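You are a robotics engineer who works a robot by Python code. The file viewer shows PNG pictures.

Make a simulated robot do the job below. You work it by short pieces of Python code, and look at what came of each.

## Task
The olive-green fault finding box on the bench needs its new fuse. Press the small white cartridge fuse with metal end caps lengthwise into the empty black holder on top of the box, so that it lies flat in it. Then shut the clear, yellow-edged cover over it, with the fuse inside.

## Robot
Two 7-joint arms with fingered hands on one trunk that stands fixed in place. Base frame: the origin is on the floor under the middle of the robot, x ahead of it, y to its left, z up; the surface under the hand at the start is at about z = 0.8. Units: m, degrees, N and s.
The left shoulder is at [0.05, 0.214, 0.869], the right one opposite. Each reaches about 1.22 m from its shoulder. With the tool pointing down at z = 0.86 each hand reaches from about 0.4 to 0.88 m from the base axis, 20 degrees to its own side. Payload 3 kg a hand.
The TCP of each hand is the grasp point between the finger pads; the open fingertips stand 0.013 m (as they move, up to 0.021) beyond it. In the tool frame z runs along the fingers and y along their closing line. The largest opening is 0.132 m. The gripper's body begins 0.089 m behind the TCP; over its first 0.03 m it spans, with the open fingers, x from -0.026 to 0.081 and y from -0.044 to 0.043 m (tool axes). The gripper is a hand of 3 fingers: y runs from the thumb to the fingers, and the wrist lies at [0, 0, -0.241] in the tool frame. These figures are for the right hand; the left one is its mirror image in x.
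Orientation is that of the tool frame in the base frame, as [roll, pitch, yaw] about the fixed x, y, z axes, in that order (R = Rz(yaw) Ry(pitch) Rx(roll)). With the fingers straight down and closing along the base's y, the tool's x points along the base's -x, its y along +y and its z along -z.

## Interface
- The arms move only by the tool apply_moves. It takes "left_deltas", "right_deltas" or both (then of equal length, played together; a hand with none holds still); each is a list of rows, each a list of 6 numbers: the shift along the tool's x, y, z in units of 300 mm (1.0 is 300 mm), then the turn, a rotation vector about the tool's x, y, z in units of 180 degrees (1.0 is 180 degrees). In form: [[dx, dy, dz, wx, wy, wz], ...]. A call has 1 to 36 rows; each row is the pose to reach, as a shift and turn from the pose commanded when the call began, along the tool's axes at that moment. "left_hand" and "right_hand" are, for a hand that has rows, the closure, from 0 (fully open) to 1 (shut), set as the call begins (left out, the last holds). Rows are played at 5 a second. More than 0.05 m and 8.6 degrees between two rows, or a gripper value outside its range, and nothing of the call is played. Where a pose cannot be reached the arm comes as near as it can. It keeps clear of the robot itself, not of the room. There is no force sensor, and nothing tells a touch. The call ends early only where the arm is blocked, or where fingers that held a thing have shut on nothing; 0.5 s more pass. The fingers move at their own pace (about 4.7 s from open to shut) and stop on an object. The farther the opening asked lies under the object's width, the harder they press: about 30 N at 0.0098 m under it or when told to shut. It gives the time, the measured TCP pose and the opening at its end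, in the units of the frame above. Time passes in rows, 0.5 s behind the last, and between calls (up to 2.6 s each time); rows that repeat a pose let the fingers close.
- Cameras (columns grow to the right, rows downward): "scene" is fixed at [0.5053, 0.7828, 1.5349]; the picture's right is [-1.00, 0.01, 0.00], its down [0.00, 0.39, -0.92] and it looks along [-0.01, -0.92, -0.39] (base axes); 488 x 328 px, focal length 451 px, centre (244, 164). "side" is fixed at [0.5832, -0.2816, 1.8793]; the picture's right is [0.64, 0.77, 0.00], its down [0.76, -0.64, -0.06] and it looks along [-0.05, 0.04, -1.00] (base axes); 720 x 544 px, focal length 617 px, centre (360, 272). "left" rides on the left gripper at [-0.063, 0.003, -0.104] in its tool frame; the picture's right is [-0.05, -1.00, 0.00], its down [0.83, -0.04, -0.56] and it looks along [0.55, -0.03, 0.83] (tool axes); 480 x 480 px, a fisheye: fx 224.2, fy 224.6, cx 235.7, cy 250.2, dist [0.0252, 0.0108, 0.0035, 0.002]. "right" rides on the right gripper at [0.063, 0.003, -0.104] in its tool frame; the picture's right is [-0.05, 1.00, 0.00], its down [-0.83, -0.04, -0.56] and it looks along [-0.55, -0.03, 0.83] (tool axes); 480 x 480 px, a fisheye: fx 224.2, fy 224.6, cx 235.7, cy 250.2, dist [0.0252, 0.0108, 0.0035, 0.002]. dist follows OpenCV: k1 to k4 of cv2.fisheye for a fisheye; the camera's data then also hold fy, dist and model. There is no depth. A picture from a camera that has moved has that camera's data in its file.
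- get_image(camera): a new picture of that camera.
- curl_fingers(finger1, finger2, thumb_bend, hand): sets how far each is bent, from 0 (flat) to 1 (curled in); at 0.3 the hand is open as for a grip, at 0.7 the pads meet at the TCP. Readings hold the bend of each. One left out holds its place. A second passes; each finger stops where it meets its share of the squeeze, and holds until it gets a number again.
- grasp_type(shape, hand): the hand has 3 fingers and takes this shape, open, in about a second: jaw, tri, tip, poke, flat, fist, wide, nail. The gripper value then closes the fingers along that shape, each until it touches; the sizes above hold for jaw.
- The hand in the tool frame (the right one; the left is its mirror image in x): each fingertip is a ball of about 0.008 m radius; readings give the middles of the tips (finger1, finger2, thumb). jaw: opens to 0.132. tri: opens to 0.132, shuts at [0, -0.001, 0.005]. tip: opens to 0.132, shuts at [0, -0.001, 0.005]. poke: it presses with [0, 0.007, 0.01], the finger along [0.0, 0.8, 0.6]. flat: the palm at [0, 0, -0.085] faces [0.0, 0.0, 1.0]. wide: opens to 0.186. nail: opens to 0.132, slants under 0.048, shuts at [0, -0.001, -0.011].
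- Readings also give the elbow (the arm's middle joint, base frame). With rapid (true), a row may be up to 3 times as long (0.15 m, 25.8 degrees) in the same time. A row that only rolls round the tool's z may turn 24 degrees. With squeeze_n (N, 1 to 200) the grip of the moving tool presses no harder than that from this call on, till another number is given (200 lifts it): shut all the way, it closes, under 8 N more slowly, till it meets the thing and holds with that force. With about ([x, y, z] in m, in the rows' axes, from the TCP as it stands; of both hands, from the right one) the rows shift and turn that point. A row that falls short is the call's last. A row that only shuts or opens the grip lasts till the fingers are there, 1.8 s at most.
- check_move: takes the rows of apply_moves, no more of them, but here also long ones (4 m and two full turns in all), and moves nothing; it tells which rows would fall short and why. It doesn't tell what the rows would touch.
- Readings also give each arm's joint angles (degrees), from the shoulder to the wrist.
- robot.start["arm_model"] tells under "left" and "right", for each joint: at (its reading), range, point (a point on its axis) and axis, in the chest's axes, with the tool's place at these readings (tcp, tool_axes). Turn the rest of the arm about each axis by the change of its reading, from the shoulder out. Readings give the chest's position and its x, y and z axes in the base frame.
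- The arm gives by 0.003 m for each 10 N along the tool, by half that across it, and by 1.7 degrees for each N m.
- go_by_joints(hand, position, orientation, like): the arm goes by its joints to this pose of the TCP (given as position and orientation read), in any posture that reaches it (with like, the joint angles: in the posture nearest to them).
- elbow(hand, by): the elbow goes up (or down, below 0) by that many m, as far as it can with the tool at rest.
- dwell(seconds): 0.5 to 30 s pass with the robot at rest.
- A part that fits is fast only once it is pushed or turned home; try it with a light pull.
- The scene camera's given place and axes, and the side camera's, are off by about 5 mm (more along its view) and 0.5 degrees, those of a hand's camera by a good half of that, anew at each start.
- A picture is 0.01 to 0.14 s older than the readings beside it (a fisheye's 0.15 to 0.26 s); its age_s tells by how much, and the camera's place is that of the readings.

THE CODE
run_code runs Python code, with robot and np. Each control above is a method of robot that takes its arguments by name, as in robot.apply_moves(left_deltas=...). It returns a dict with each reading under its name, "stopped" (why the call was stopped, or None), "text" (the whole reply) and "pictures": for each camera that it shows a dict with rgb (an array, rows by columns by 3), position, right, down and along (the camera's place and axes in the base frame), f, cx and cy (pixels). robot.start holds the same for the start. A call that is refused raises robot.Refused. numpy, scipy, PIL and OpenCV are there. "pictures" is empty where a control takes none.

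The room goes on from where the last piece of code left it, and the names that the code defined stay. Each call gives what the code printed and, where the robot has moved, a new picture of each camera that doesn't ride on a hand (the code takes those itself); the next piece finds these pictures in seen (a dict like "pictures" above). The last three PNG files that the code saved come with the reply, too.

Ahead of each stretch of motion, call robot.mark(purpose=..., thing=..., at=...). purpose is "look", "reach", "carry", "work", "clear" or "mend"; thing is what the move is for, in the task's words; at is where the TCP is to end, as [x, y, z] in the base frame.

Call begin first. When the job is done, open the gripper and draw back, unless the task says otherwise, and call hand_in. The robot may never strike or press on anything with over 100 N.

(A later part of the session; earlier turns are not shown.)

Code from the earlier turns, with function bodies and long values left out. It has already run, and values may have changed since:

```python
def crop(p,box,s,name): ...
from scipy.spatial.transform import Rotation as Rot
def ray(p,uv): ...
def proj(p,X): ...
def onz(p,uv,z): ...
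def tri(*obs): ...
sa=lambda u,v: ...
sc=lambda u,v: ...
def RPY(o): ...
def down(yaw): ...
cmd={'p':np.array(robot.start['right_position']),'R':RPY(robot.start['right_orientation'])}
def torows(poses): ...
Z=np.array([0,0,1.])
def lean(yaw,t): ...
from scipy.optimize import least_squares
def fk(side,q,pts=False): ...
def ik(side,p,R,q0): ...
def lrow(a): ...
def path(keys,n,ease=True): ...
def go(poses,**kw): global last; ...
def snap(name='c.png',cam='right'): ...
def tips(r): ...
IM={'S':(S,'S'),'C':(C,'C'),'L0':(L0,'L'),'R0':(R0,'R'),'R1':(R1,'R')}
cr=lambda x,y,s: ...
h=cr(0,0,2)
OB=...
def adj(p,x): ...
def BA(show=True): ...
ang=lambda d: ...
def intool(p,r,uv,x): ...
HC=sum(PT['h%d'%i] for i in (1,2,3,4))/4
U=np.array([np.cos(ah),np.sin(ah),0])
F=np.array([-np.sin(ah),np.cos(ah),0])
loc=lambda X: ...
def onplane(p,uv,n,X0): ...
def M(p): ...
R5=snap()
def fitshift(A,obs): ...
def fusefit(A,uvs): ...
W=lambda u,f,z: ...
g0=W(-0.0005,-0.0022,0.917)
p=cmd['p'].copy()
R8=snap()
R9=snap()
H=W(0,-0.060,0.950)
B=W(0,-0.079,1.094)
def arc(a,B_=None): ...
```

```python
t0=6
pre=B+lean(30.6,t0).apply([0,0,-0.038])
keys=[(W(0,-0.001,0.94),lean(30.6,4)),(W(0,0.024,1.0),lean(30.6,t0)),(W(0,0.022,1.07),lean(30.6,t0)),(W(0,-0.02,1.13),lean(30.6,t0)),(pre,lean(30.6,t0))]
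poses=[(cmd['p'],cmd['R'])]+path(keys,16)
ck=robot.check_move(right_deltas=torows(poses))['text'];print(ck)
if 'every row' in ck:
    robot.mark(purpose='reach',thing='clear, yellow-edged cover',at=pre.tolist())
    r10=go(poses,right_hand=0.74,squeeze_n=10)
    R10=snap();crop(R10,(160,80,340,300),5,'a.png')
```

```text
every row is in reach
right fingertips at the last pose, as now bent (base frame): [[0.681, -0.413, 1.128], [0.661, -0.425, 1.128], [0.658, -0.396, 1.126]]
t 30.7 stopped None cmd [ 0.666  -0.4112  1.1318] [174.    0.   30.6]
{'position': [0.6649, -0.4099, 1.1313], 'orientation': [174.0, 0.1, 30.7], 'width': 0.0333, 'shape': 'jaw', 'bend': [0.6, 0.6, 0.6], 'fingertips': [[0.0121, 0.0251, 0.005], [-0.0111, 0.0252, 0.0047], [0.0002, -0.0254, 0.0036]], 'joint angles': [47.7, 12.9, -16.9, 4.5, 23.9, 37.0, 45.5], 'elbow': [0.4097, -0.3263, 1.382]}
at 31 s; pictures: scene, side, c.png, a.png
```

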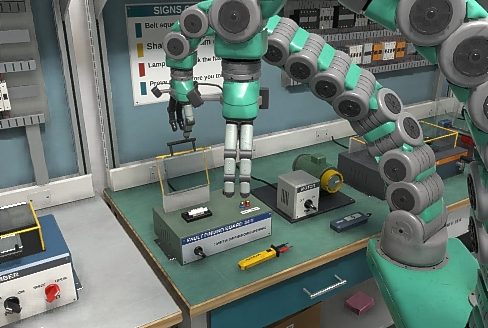

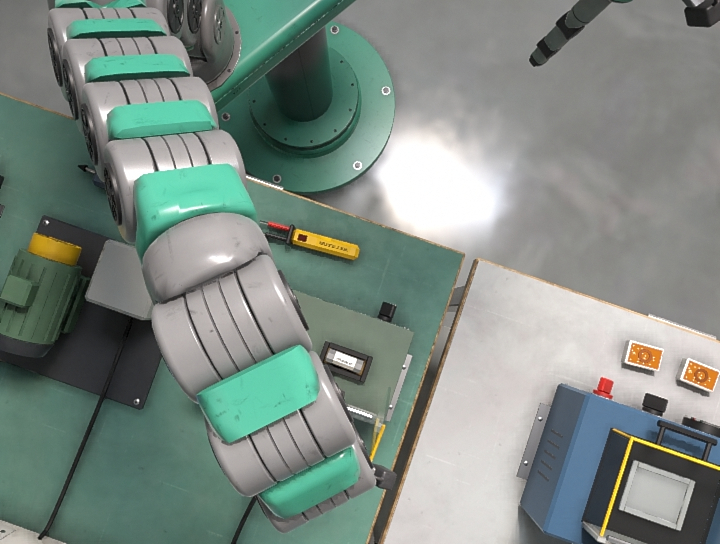

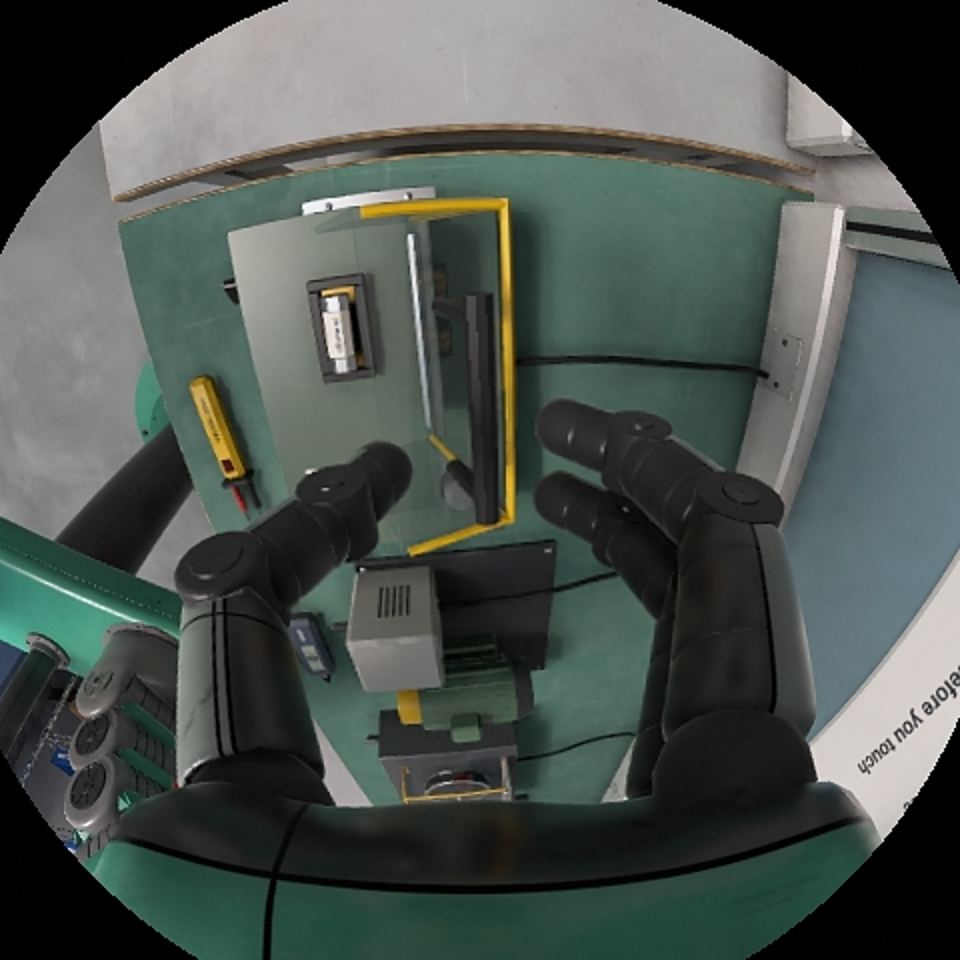

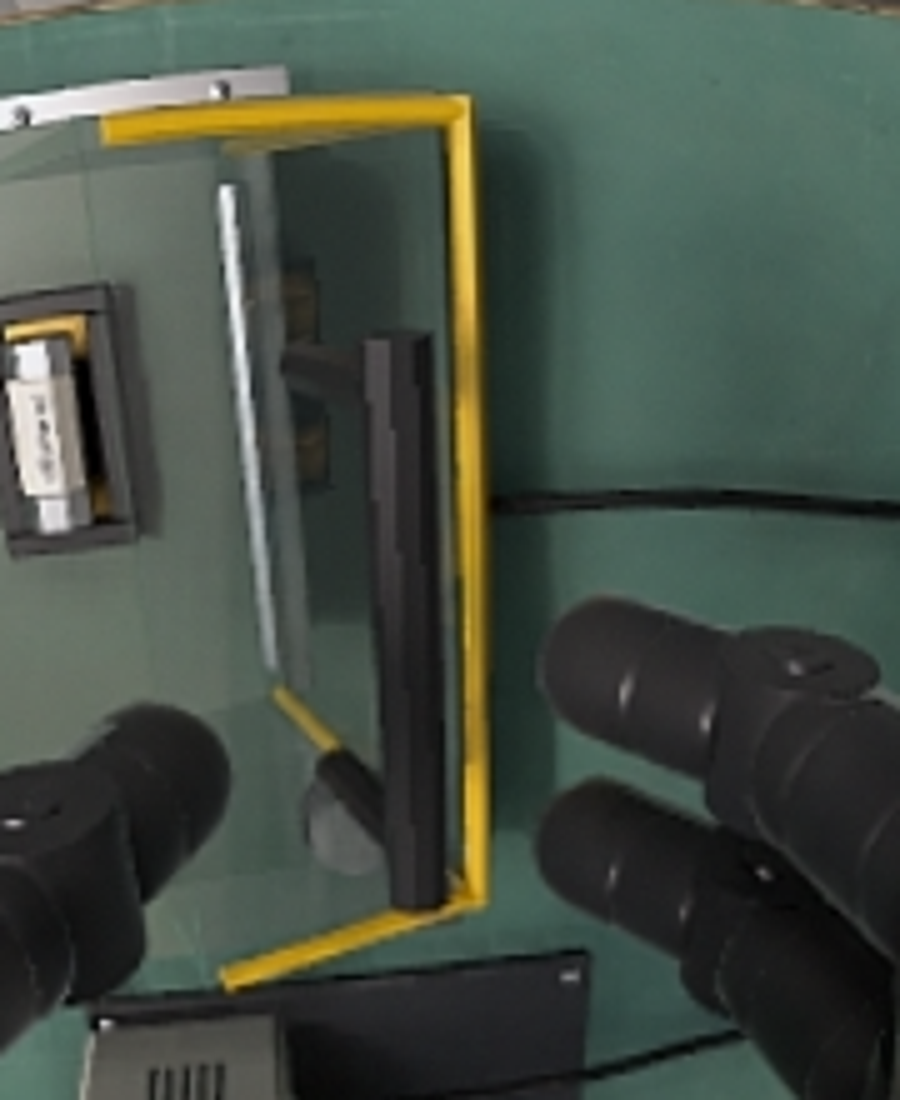

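```python
c5=cr(160,80,5); s7=cr(255,345,7); r8c=cr(255,235,8)
IM['R10']=(R10,'R');IM['R5']=(R5,'R')
OB['hand1']={'S':s7(686,714),'C':sc(193,117),'R10':c5(397,336)}
OB['hand2']={'S':s7(229,557),'C':sc(365,84),'R0':r8c(335,778),'R10':c5(418,900)}
OB['cov1']={'S':s7(808,803),'C':sc(128,195),'R10':c5(459,110),'R0':r8c(588,782)}
OB['cov2']={'S':s7(74,545),'C':sc(412,143),'R10':c5(476,900),'R0':r8c(168,648)}
OB['cov3']={'S':s7(152,294),'C':sc(455,136),'R10':c5(222,982),'R0':r8c(326,570)}
OB['cov4']={'S':s7(902,562),'R10':c5(102,130)}
OB['hg1']={'S':s7(820,505),'R4':h(728,237),'R5':h(803,236),'R10':c5(229,184)}
OB['hg2']={'S':s7(240,302),'R10':c5(274,672),'R0':r8c(220,277)}
OB['h1']['R10']=h(307,281);OB['h4']['R10']=h(364,273);OB['h2']['R10']=h(324,382);OB['h3']['R10']=h(373,377)
OB['tw']['R10']=h(228,466)
G,cams,PT=BA(False)
for k in ('h1','h2','h3','h4','hand1','hand2','cov1','cov2','cov3','cov4','hg1','hg2'): print(k,loc(PT[k]),{i:round(float(np.linalg.norm(proj(cams[i],PT[k])-uv)),1) for i,uv in OB[k].items()})
print(G['R'])
print(np.linalg.norm(onz(cams['R10'],c5(364,345),1.094)-onz(cams['R10'],c5(432,340),1.094)))
crop(seen['side'],(305,330,385,395),12,'b.png')
```

```text
h1 [0.0392 0.0203 0.8992] {'R1': 0.2, 'R0': 0.3, 'S': 0.3, 'C': 0.5, 'R4': 0.4, 'R10': 0.7}
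h2 [-0.0397  0.02    0.8995] {'R1': 0.5, 'R0': 0.9, 'S': 0.3, 'C': 0.5, 'R4': 0.4, 'R10': 0.5}
h3 [-0.0394 -0.0204  0.9001] {'R1': 0.2, 'R0': 0.5, 'S': 0.8, 'C': 0.3, 'R10': 0.7}
h4 [ 0.0397 -0.0218  0.8992] {'R1': 0.3, 'R0': 0.5, 'S': 0.3, 'C': 0.1, 'R4': 0.3, 'R10': 0.5}
hand1 [ 0.0426 -0.0819  1.0921] {'S': 0.6, 'C': 0.6, 'R10': 0.4}
hand2 [-0.0433 -0.082   1.0924] {'S': 0.3, 'C': 0.3, 'R0': 0.7, 'R10': 0.3}
cov1 [ 0.0727 -0.0976  1.0521] {'S': 0.1, 'C': 0.4, 'R10': 0.1, 'R0': 0.3}
cov2 [-0.0733 -0.0978  1.0535] {'S': 0.2, 'C': 1.3, 'R10': 0.1, 'R0': 0.5}
cov3 [-0.0732 -0.0463  1.0715] {'S': 0.2, 'C': 0.3, 'R10': 0.2, 'R0': 0.4}
cov4 [ 0.0723 -0.0463  1.0732] {'S': 0.1, 'R10': 0.1}
hg1 [ 0.0643 -0.0602  0.9481] {'S': 0.4, 'R4': 0.4, 'R5': 0.3, 'R10': 0.4}
hg2 [-0.0654 -0.0604  0.9519] {'S': 0.1, 'R10': 0.4, 'R0': 0.4}
[-0.0007  0.0006  0.0005  0.0007 -0.0014 -0.002 ]
0.008386242921043136
at 31 s; pictures: b.png
```

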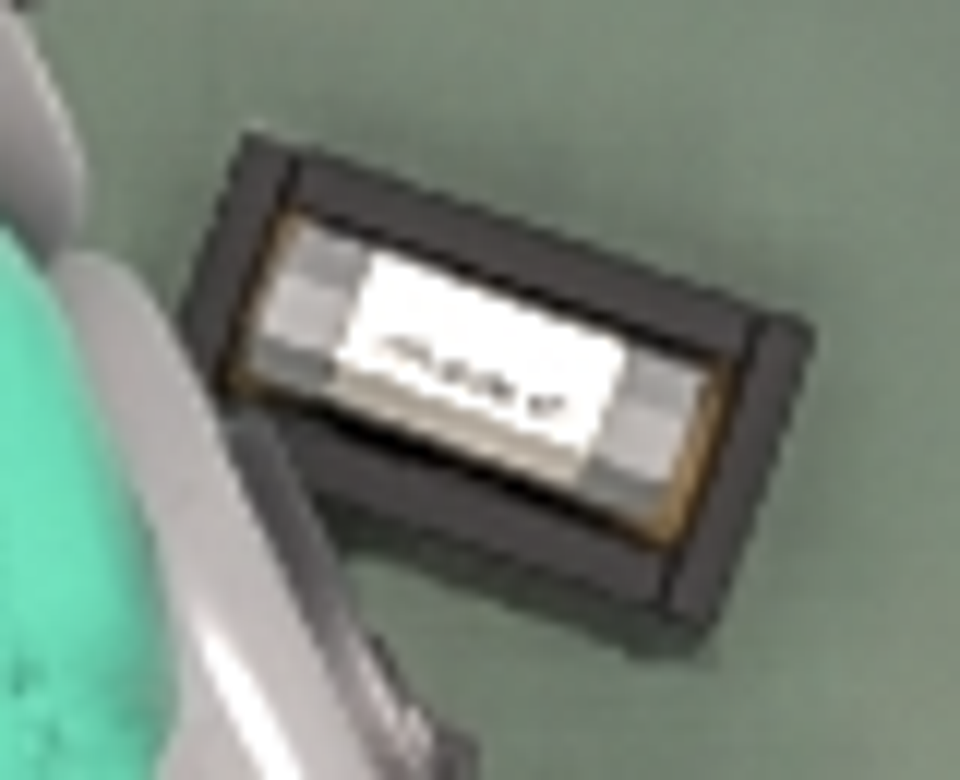

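```python
H=W(-0.0003,-0.0603,0.951);B=W(-0.0003,-0.082,1.094)
def cov(a,t):
    R=lean(30.6,t); return (arc(a)-R.apply([0,0,0.002]),R)
robot.mark(purpose='reach',thing='clear, yellow-edged cover',at=cov(0,t0)[0].tolist())
go(path([cov(0,t0)],5))
r11=go([cov(0,t0)],right_hand=1.0,squeeze_n=8)
R11=snap();crop(R11,(160,110,340,330),5,'a.png')
```

```text
t 32.1 stopped None cmd [ 0.6692 -0.4172  1.096 ] [174.    0.   30.6]
{'position': [0.6699, -0.4164, 1.0959], 'orientation': [174.1, 0.2, 30.6], 'width': 0.0333, 'shape': 'jaw', 'bend': [0.6, 0.6, 0.6], 'fingertips': [[0.0121, 0.0251, 0.005], [-0.0111, 0.0252, 0.0047], [0.0002, -0.0254, 0.0036]], 'joint angles': [47.4, 12.4, -17.7, 6.9, 24.5, 34.4, 43.4], 'elbow': [0.4143, -0.3214, 1.3739]}
t 33.9 stopped None cmd [ 0.6692 -0.4172  1.096 ] [174.    0.   30.6]
{'position': [0.669, -0.4155, 1.0951], 'orientation': [174.1, 0.2, 30.7], 'width': 0.0046, 'shape': 'jaw', 'bend': [0.69, 0.69, 0.69], 'fingertips': [[0.0122, 0.01, 0.0047], [-0.0119, 0.0107, 0.0046], [-0.0002, -0.012, 0.0036]], 'joint angles': [47.3, 12.4, -17.7, 6.9, 24.6, 34.4, 43.4], 'elbow': [0.4122, -0.3197, 1.3748]}
at 34 s; pictures: scene, side, c.png, a.png
```

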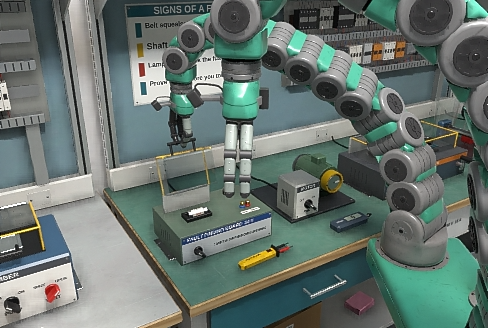

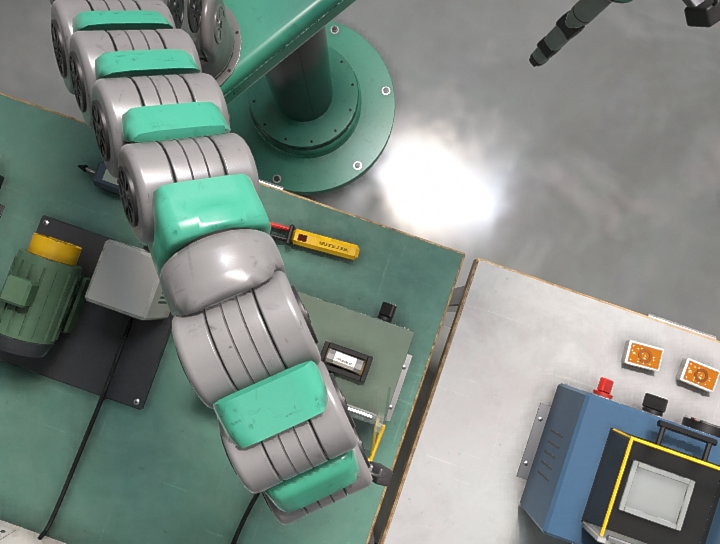

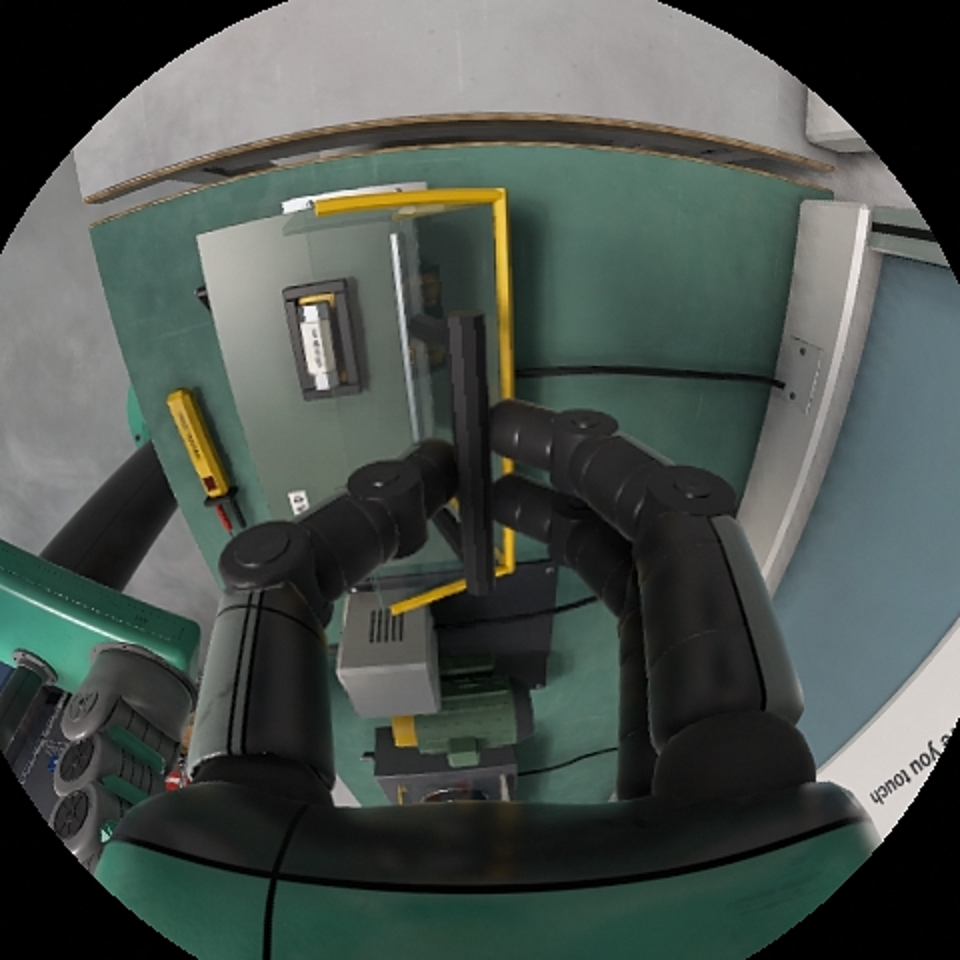

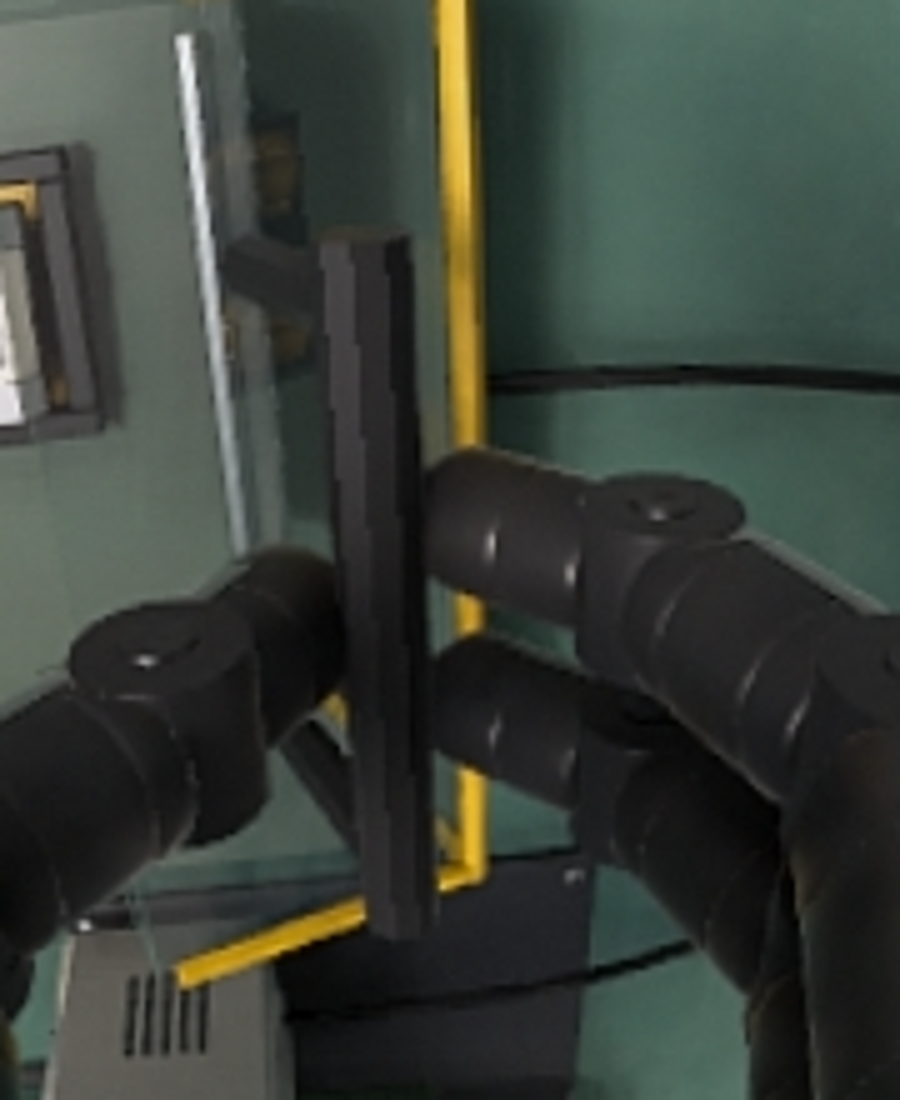

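```python
n=24;t=np.arange(1,n+1)/n;s=0.25*t+0.75*(3*t*t-2*t**3)
poses=[cov(109.5*x,t0+(68-t0)*x) for x in s]
ck=robot.check_move(right_deltas=torows(poses))['text'];print(ck)
if 'every row' in ck:
    robot.mark(purpose='work',thing='clear, yellow-edged cover',at=poses[-1][0].tolist())
    r12=go(poses)
    R12=snap();crop(R12,(130,60,400,340),4,'a.png')
```

```text
every row is in reach
right fingertips at the last pose, as now bent (base frame): [[0.6, -0.275, 0.931], [0.579, -0.288, 0.932], [0.585, -0.274, 0.912]]
t 39.2 stopped None cmd [ 0.585  -0.2749  0.9245] [112.    0.   30.6]
{'position': [0.5857, -0.2755, 0.9257], 'orientation': [112.1, -0.2, 30.4], 'width': 0.0018, 'shape': 'jaw', 'bend': [0.69, 0.69, 0.7], 'fingertips': [[0.0122, 0.01, 0.0047], [-0.012, 0.01, 0.0046], [0.0003, -0.0082, 0.0041]], 'joint angles': [-15.9, 10.1, -36.3, 31.7, -7.9, 10.1, 120.1], 'elbow': [0.2758, 0.0618, 1.1683]}
at 39 s; pictures: scene, side, c.png, a.png
```

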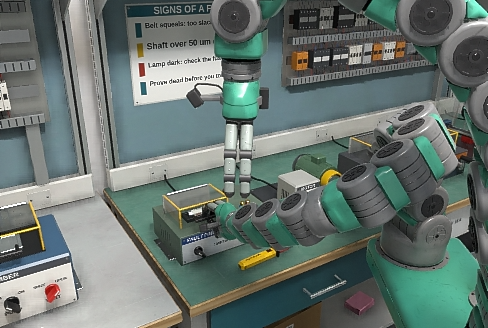

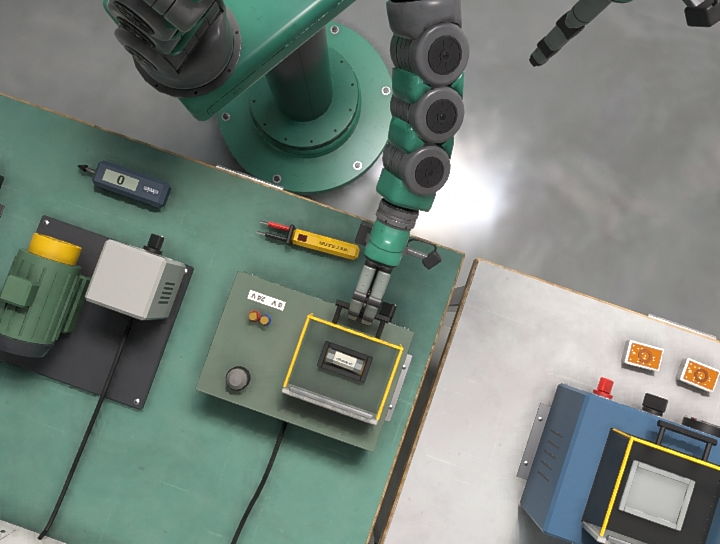

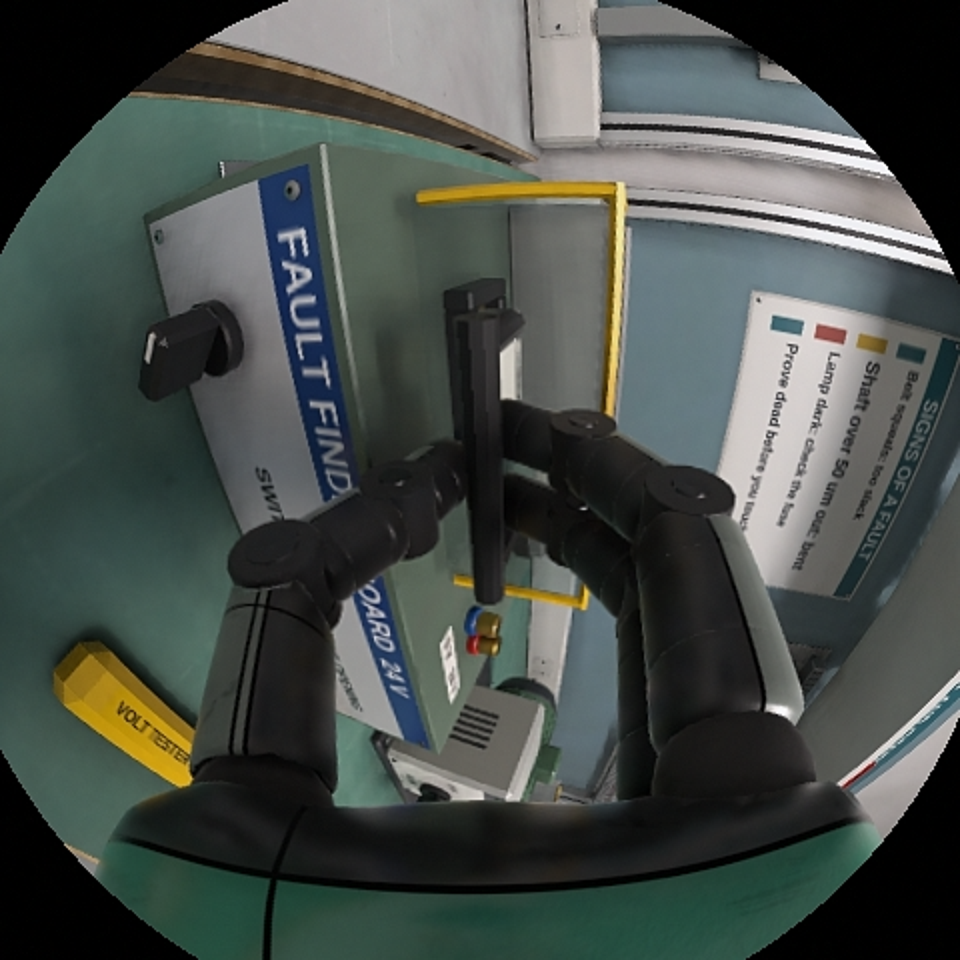

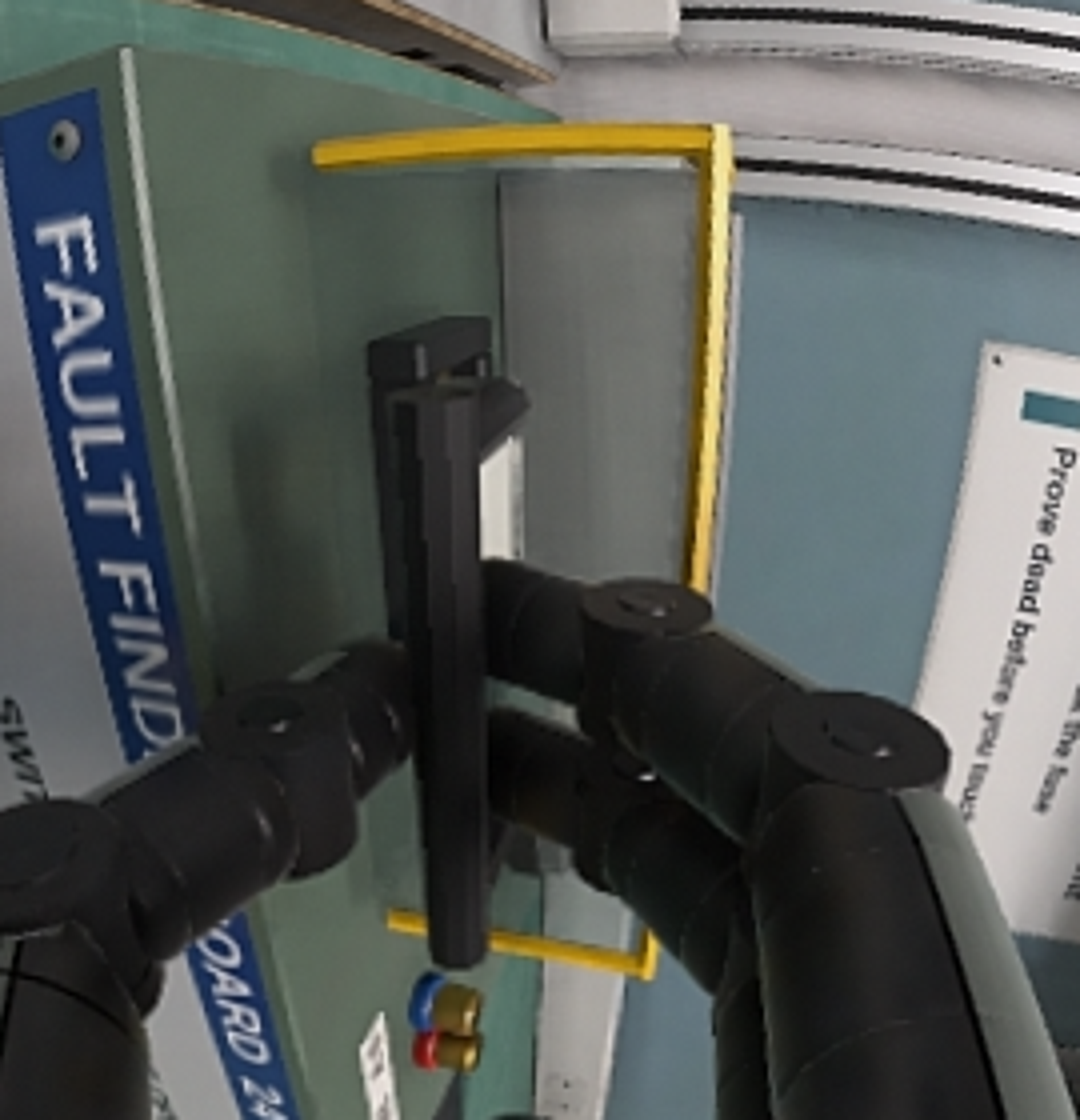

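```python
A12=adj(R12,G['R']);c12=cr(130,60,4)
def covang(A,obs):
    Hc=W(0,-0.0603,0.949)
    def res(x):
        q=dict(A);q['position']=A['position']+x[1:]*1e-3
        r=[x[1:]/2]
        for k,uv in obs.items():
            X=PT[k] if k[0]=='h' and not k.startswith('hand') else Hc+Rot.from_rotvec(-U*np.radians(x[0])).apply(PT[k]-Hc)
            r.append((proj(q,X)-uv)/1.0)
        return np.concatenate(r)
    s=least_squares(res,[108,0,0,0]);return s.x,s.fun.round(1)
print(covang(A12,{'cov1':c12(712,141),'cov4':c12(315,154),'cov2':c12(648,970),'cov3':c12(389,921),'hg1':c12(735,215)}))
a=onplane(A12,c12(712,141),U,HC+U*0.0727);b=onplane(A12,c12(315,154),U,HC+U*0.0727)
print(loc(a),loc(b),np.degrees(np.arctan2((b-a)@F,(a-b)[2])))
a=onplane(A12,c12(648,970),U,HC-U*0.073);b=onplane(A12,c12(389,921),U,HC-U*0.073)
print(loc(a),loc(b),np.degrees(np.arctan2((b-a)@F,(a-b)[2])))
print('wall foot',loc(onplane(A12,c12(498,172),F,HC-F*0.060)),'holder foot',loc(onplane(A12,c12(368,345),F,HC+F*0.0205)))
crop(seen['scene'],(145,170,255,270),8,'a.png')
crop(R12,(190,75,330,135),7,'b.png')
```

```text
(array([107.6287,  -1.1398,   0.1641,  -1.6086]), array([-0.6,  0.1, -0.8,  0.7, -0.5, -0.2,  0.9, -1.1,  0.6,  0.9, -0.5,
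       -0.7, -0.5]))
[0.0727 0.0559 0.9552] [0.0727 0.0642 0.9059] 9.648679602125076
[-0.073   0.0484  0.9554] [-0.073   0.0518  0.8994] 3.3947960177071073
wall foot [ 0.0751 -0.06    0.8908] holder foot [0.0401 0.0205 0.8901]
at 39 s; pictures: a.png, b.png
```

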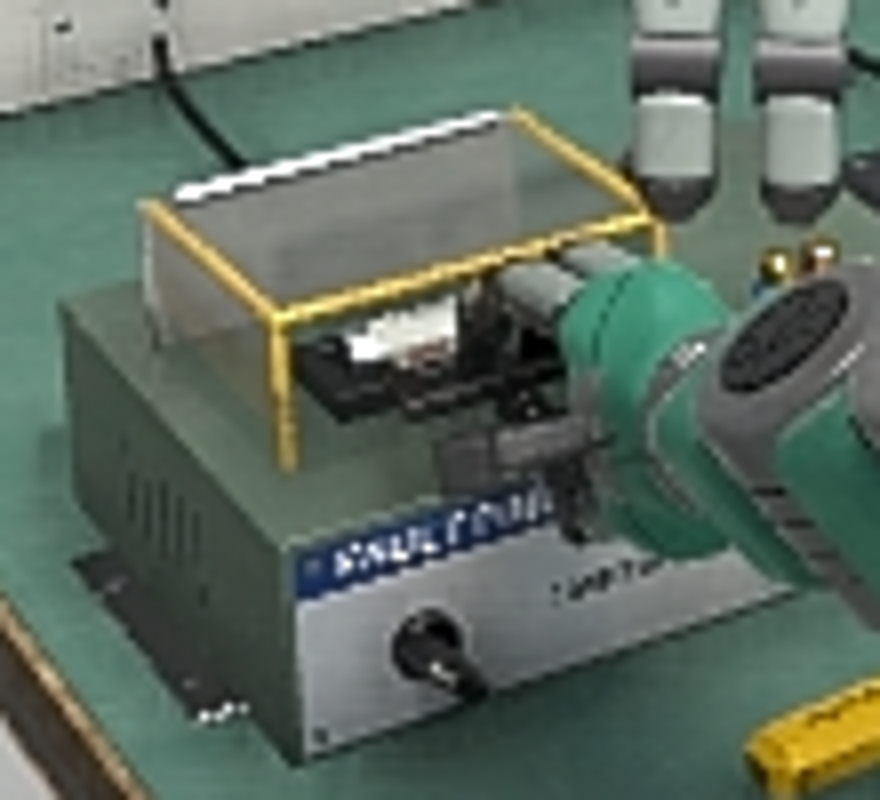

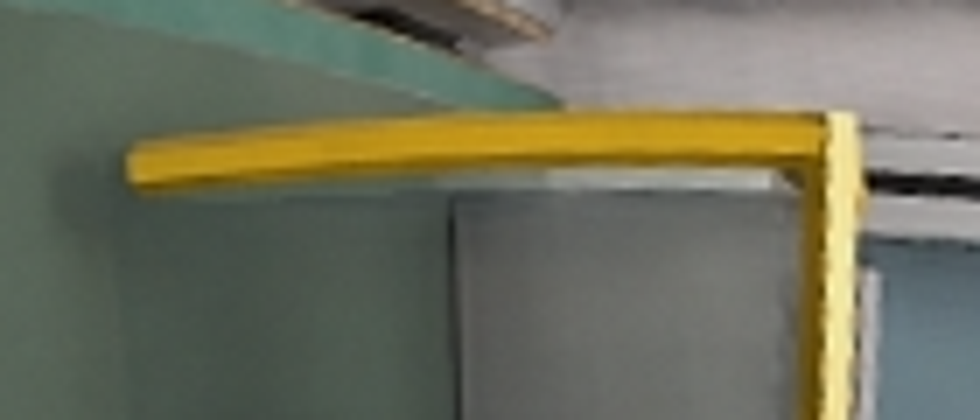

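```python
poses=[cov(a,68) for a in (110.6,111.8,112.8)]
print(robot.check_move(right_deltas=torows(poses))['text'])
robot.mark(purpose='work',thing='clear, yellow-edged cover',at=poses[-1][0].tolist())
r13=go(poses)
R13=snap();crop(R13,(130,60,400,340),4,'a.png')
```

```text
every row is in reach
right fingertips at the last pose, as now bent (base frame): [[0.6, -0.277, 0.923], [0.58, -0.289, 0.923], [0.586, -0.276, 0.907]]
t 40.0 stopped None cmd [ 0.5859 -0.2764  0.9163] [112.    0.   30.6]
{'position': [0.5853, -0.2775, 0.9174], 'orientation': [112.1, -0.1, 30.4], 'width': 0.0019, 'shape': 'jaw', 'bend': [0.69, 0.69, 0.7], 'fingertips': [[0.0122, 0.01, 0.0047], [-0.012, 0.01, 0.0046], [0.0004, -0.0078, 0.0032]], 'joint angles': [-16.3, 10.6, -34.9, 31.8, -14.0, 10.1, 125.6], 'elbow': [0.2832, 0.0635, 1.1678]}
at 40 s; pictures: scene, side, c.png, a.png
```

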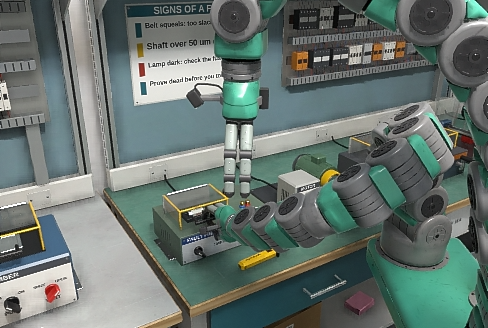

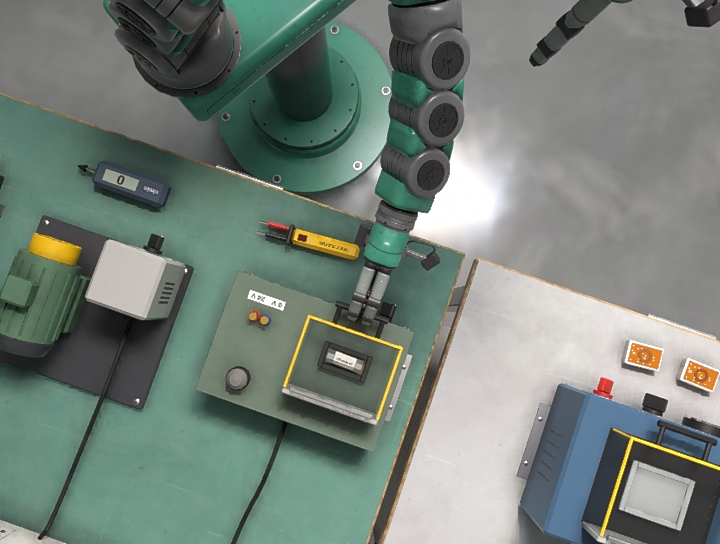

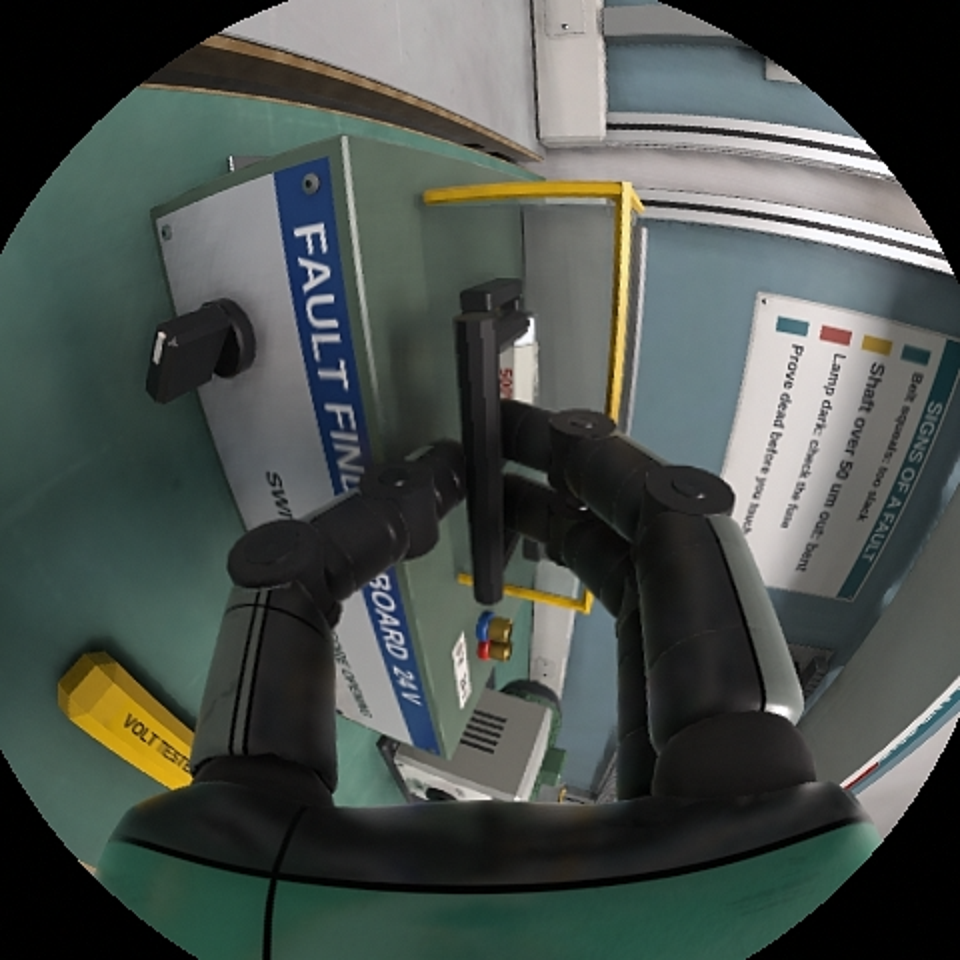

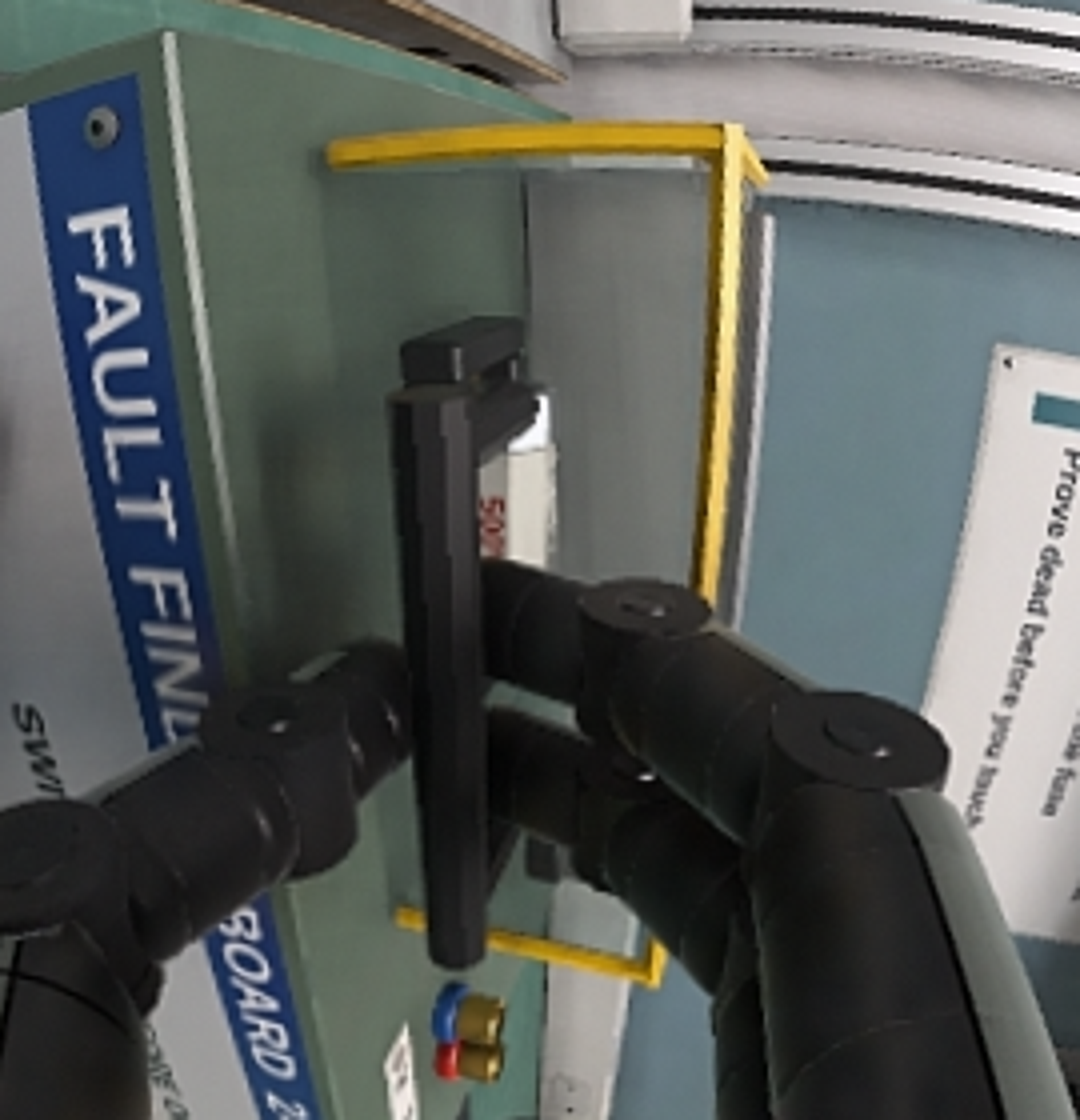

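```python
A13=adj(R13,G['R'])
x,f=covang(A13,{'cov1':c12(724,141),'cov4':c12(329,154),'cov2':c12(654,977),'cov3':c12(397,917),'hg1':c12(766,215)});print(x,f)
Hc=W(0,-0.0603,0.949)
for k in ('cov1','cov2','cov3','cov4','hand1'): print(k,loc(Hc+Rot.from_rotvec(-U*np.radians(x[0])).apply(PT[k]-Hc)))
print([loc(t) for t in tips(r13)])
print('box front edge',loc(onz(cams['S'],sa(697,405),0.889)))
crop(seen['scene'],(145,170,255,270),8,'a.png')
crop(R13,(190,75,330,135),7,'b.png')
crop(R13,(205,255,305,325),9,'c.png')
```

```text
[110.8402   0.4849   1.0283  -2.104 ] [ 0.2  0.5 -1.1  0.6 -0.8 -0.1  0.5 -1.3  0.4  1.  -0.4 -0.8  0.1]
cov1 [0.0727 0.0493 0.9472]
cov2 [-0.0733  0.0507  0.9469]
cov3 [-0.0732  0.0492  0.8923]
cov4 [0.0723 0.0508 0.8917]
hand1 [0.0426 0.0811 0.9183]
[array([0.0108, 0.073 , 0.9249]), array([-0.0134,  0.0732,  0.9249]), array([-0.001 ,  0.0812,  0.909 ])]
box front edge [0.0878 0.08   0.889 ]
at 40 s; pictures: a.png, b.png, c.png
```

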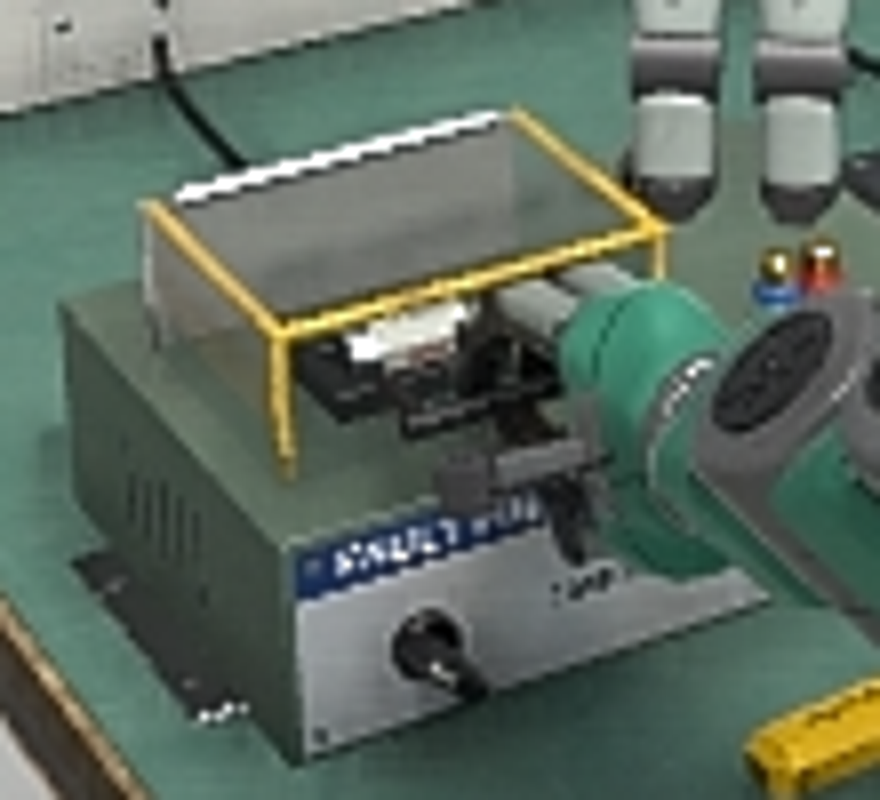

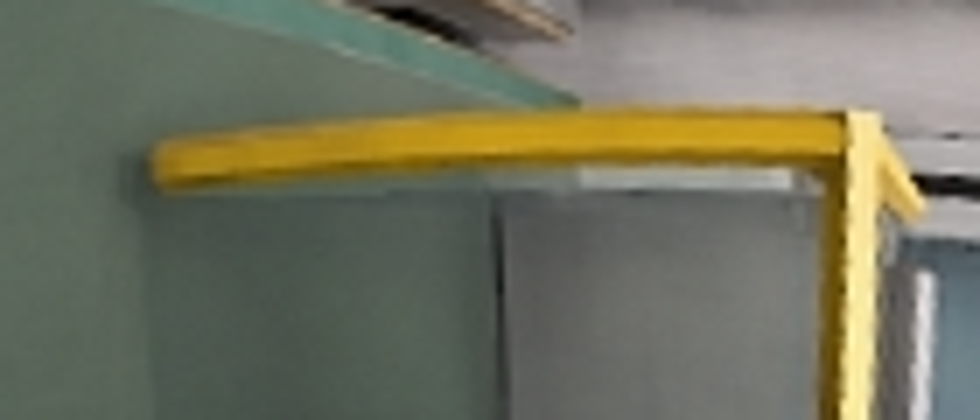

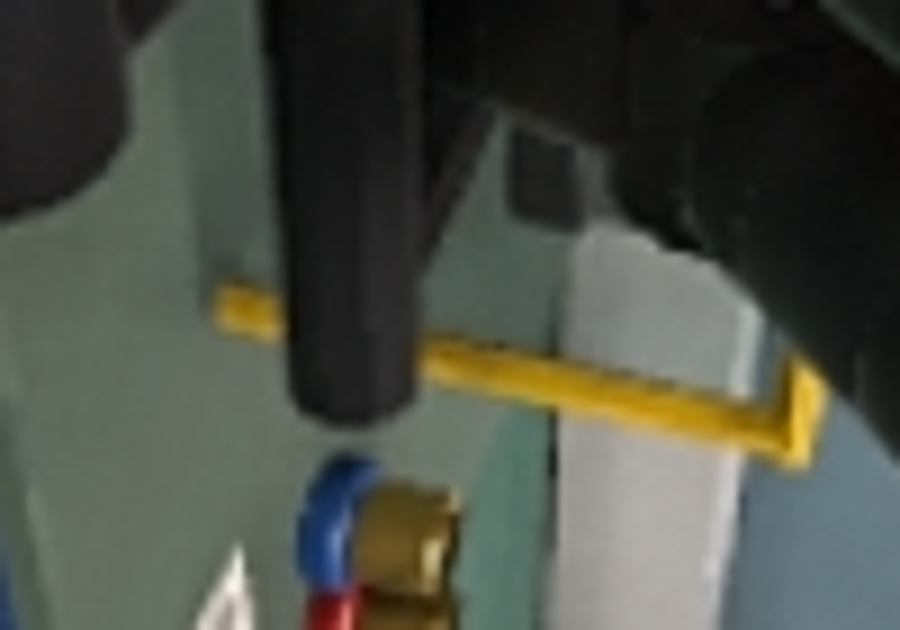

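```python
poses=[cov(a,68) for a in (113.5,114.2)]
robot.mark(purpose='work',thing='clear, yellow-edged cover',at=poses[-1][0].tolist())
r14=go(poses)
R14=snap();crop(R14,(130,60,400,340),4,'a.png')
crop(robot.get_image(camera='scene')['pictures']['scene'],(145,170,255,270),8,'b.png')
```

```text
t 40.9 stopped None cmd [ 0.5864 -0.2772  0.9129] [112.    0.   30.6]
{'position': [0.5865, -0.2795, 0.9146], 'orientation': [112.0, 0.1, 30.5], 'width': 0.0031, 'shape': 'jaw', 'bend': [0.69, 0.69, 0.72], 'fingertips': [[0.0122, 0.01, 0.0047], [-0.012, 0.01, 0.0046], [-0.0004, -0.005, 0.0029]], 'joint angles': [-16.5, 10.8, -33.7, 31.8, -18.6, 10.3, 129.4], 'elbow': [0.2853, 0.0608, 1.1709]}
at 41 s; pictures: scene, side, c.png, a.png, b.png
```

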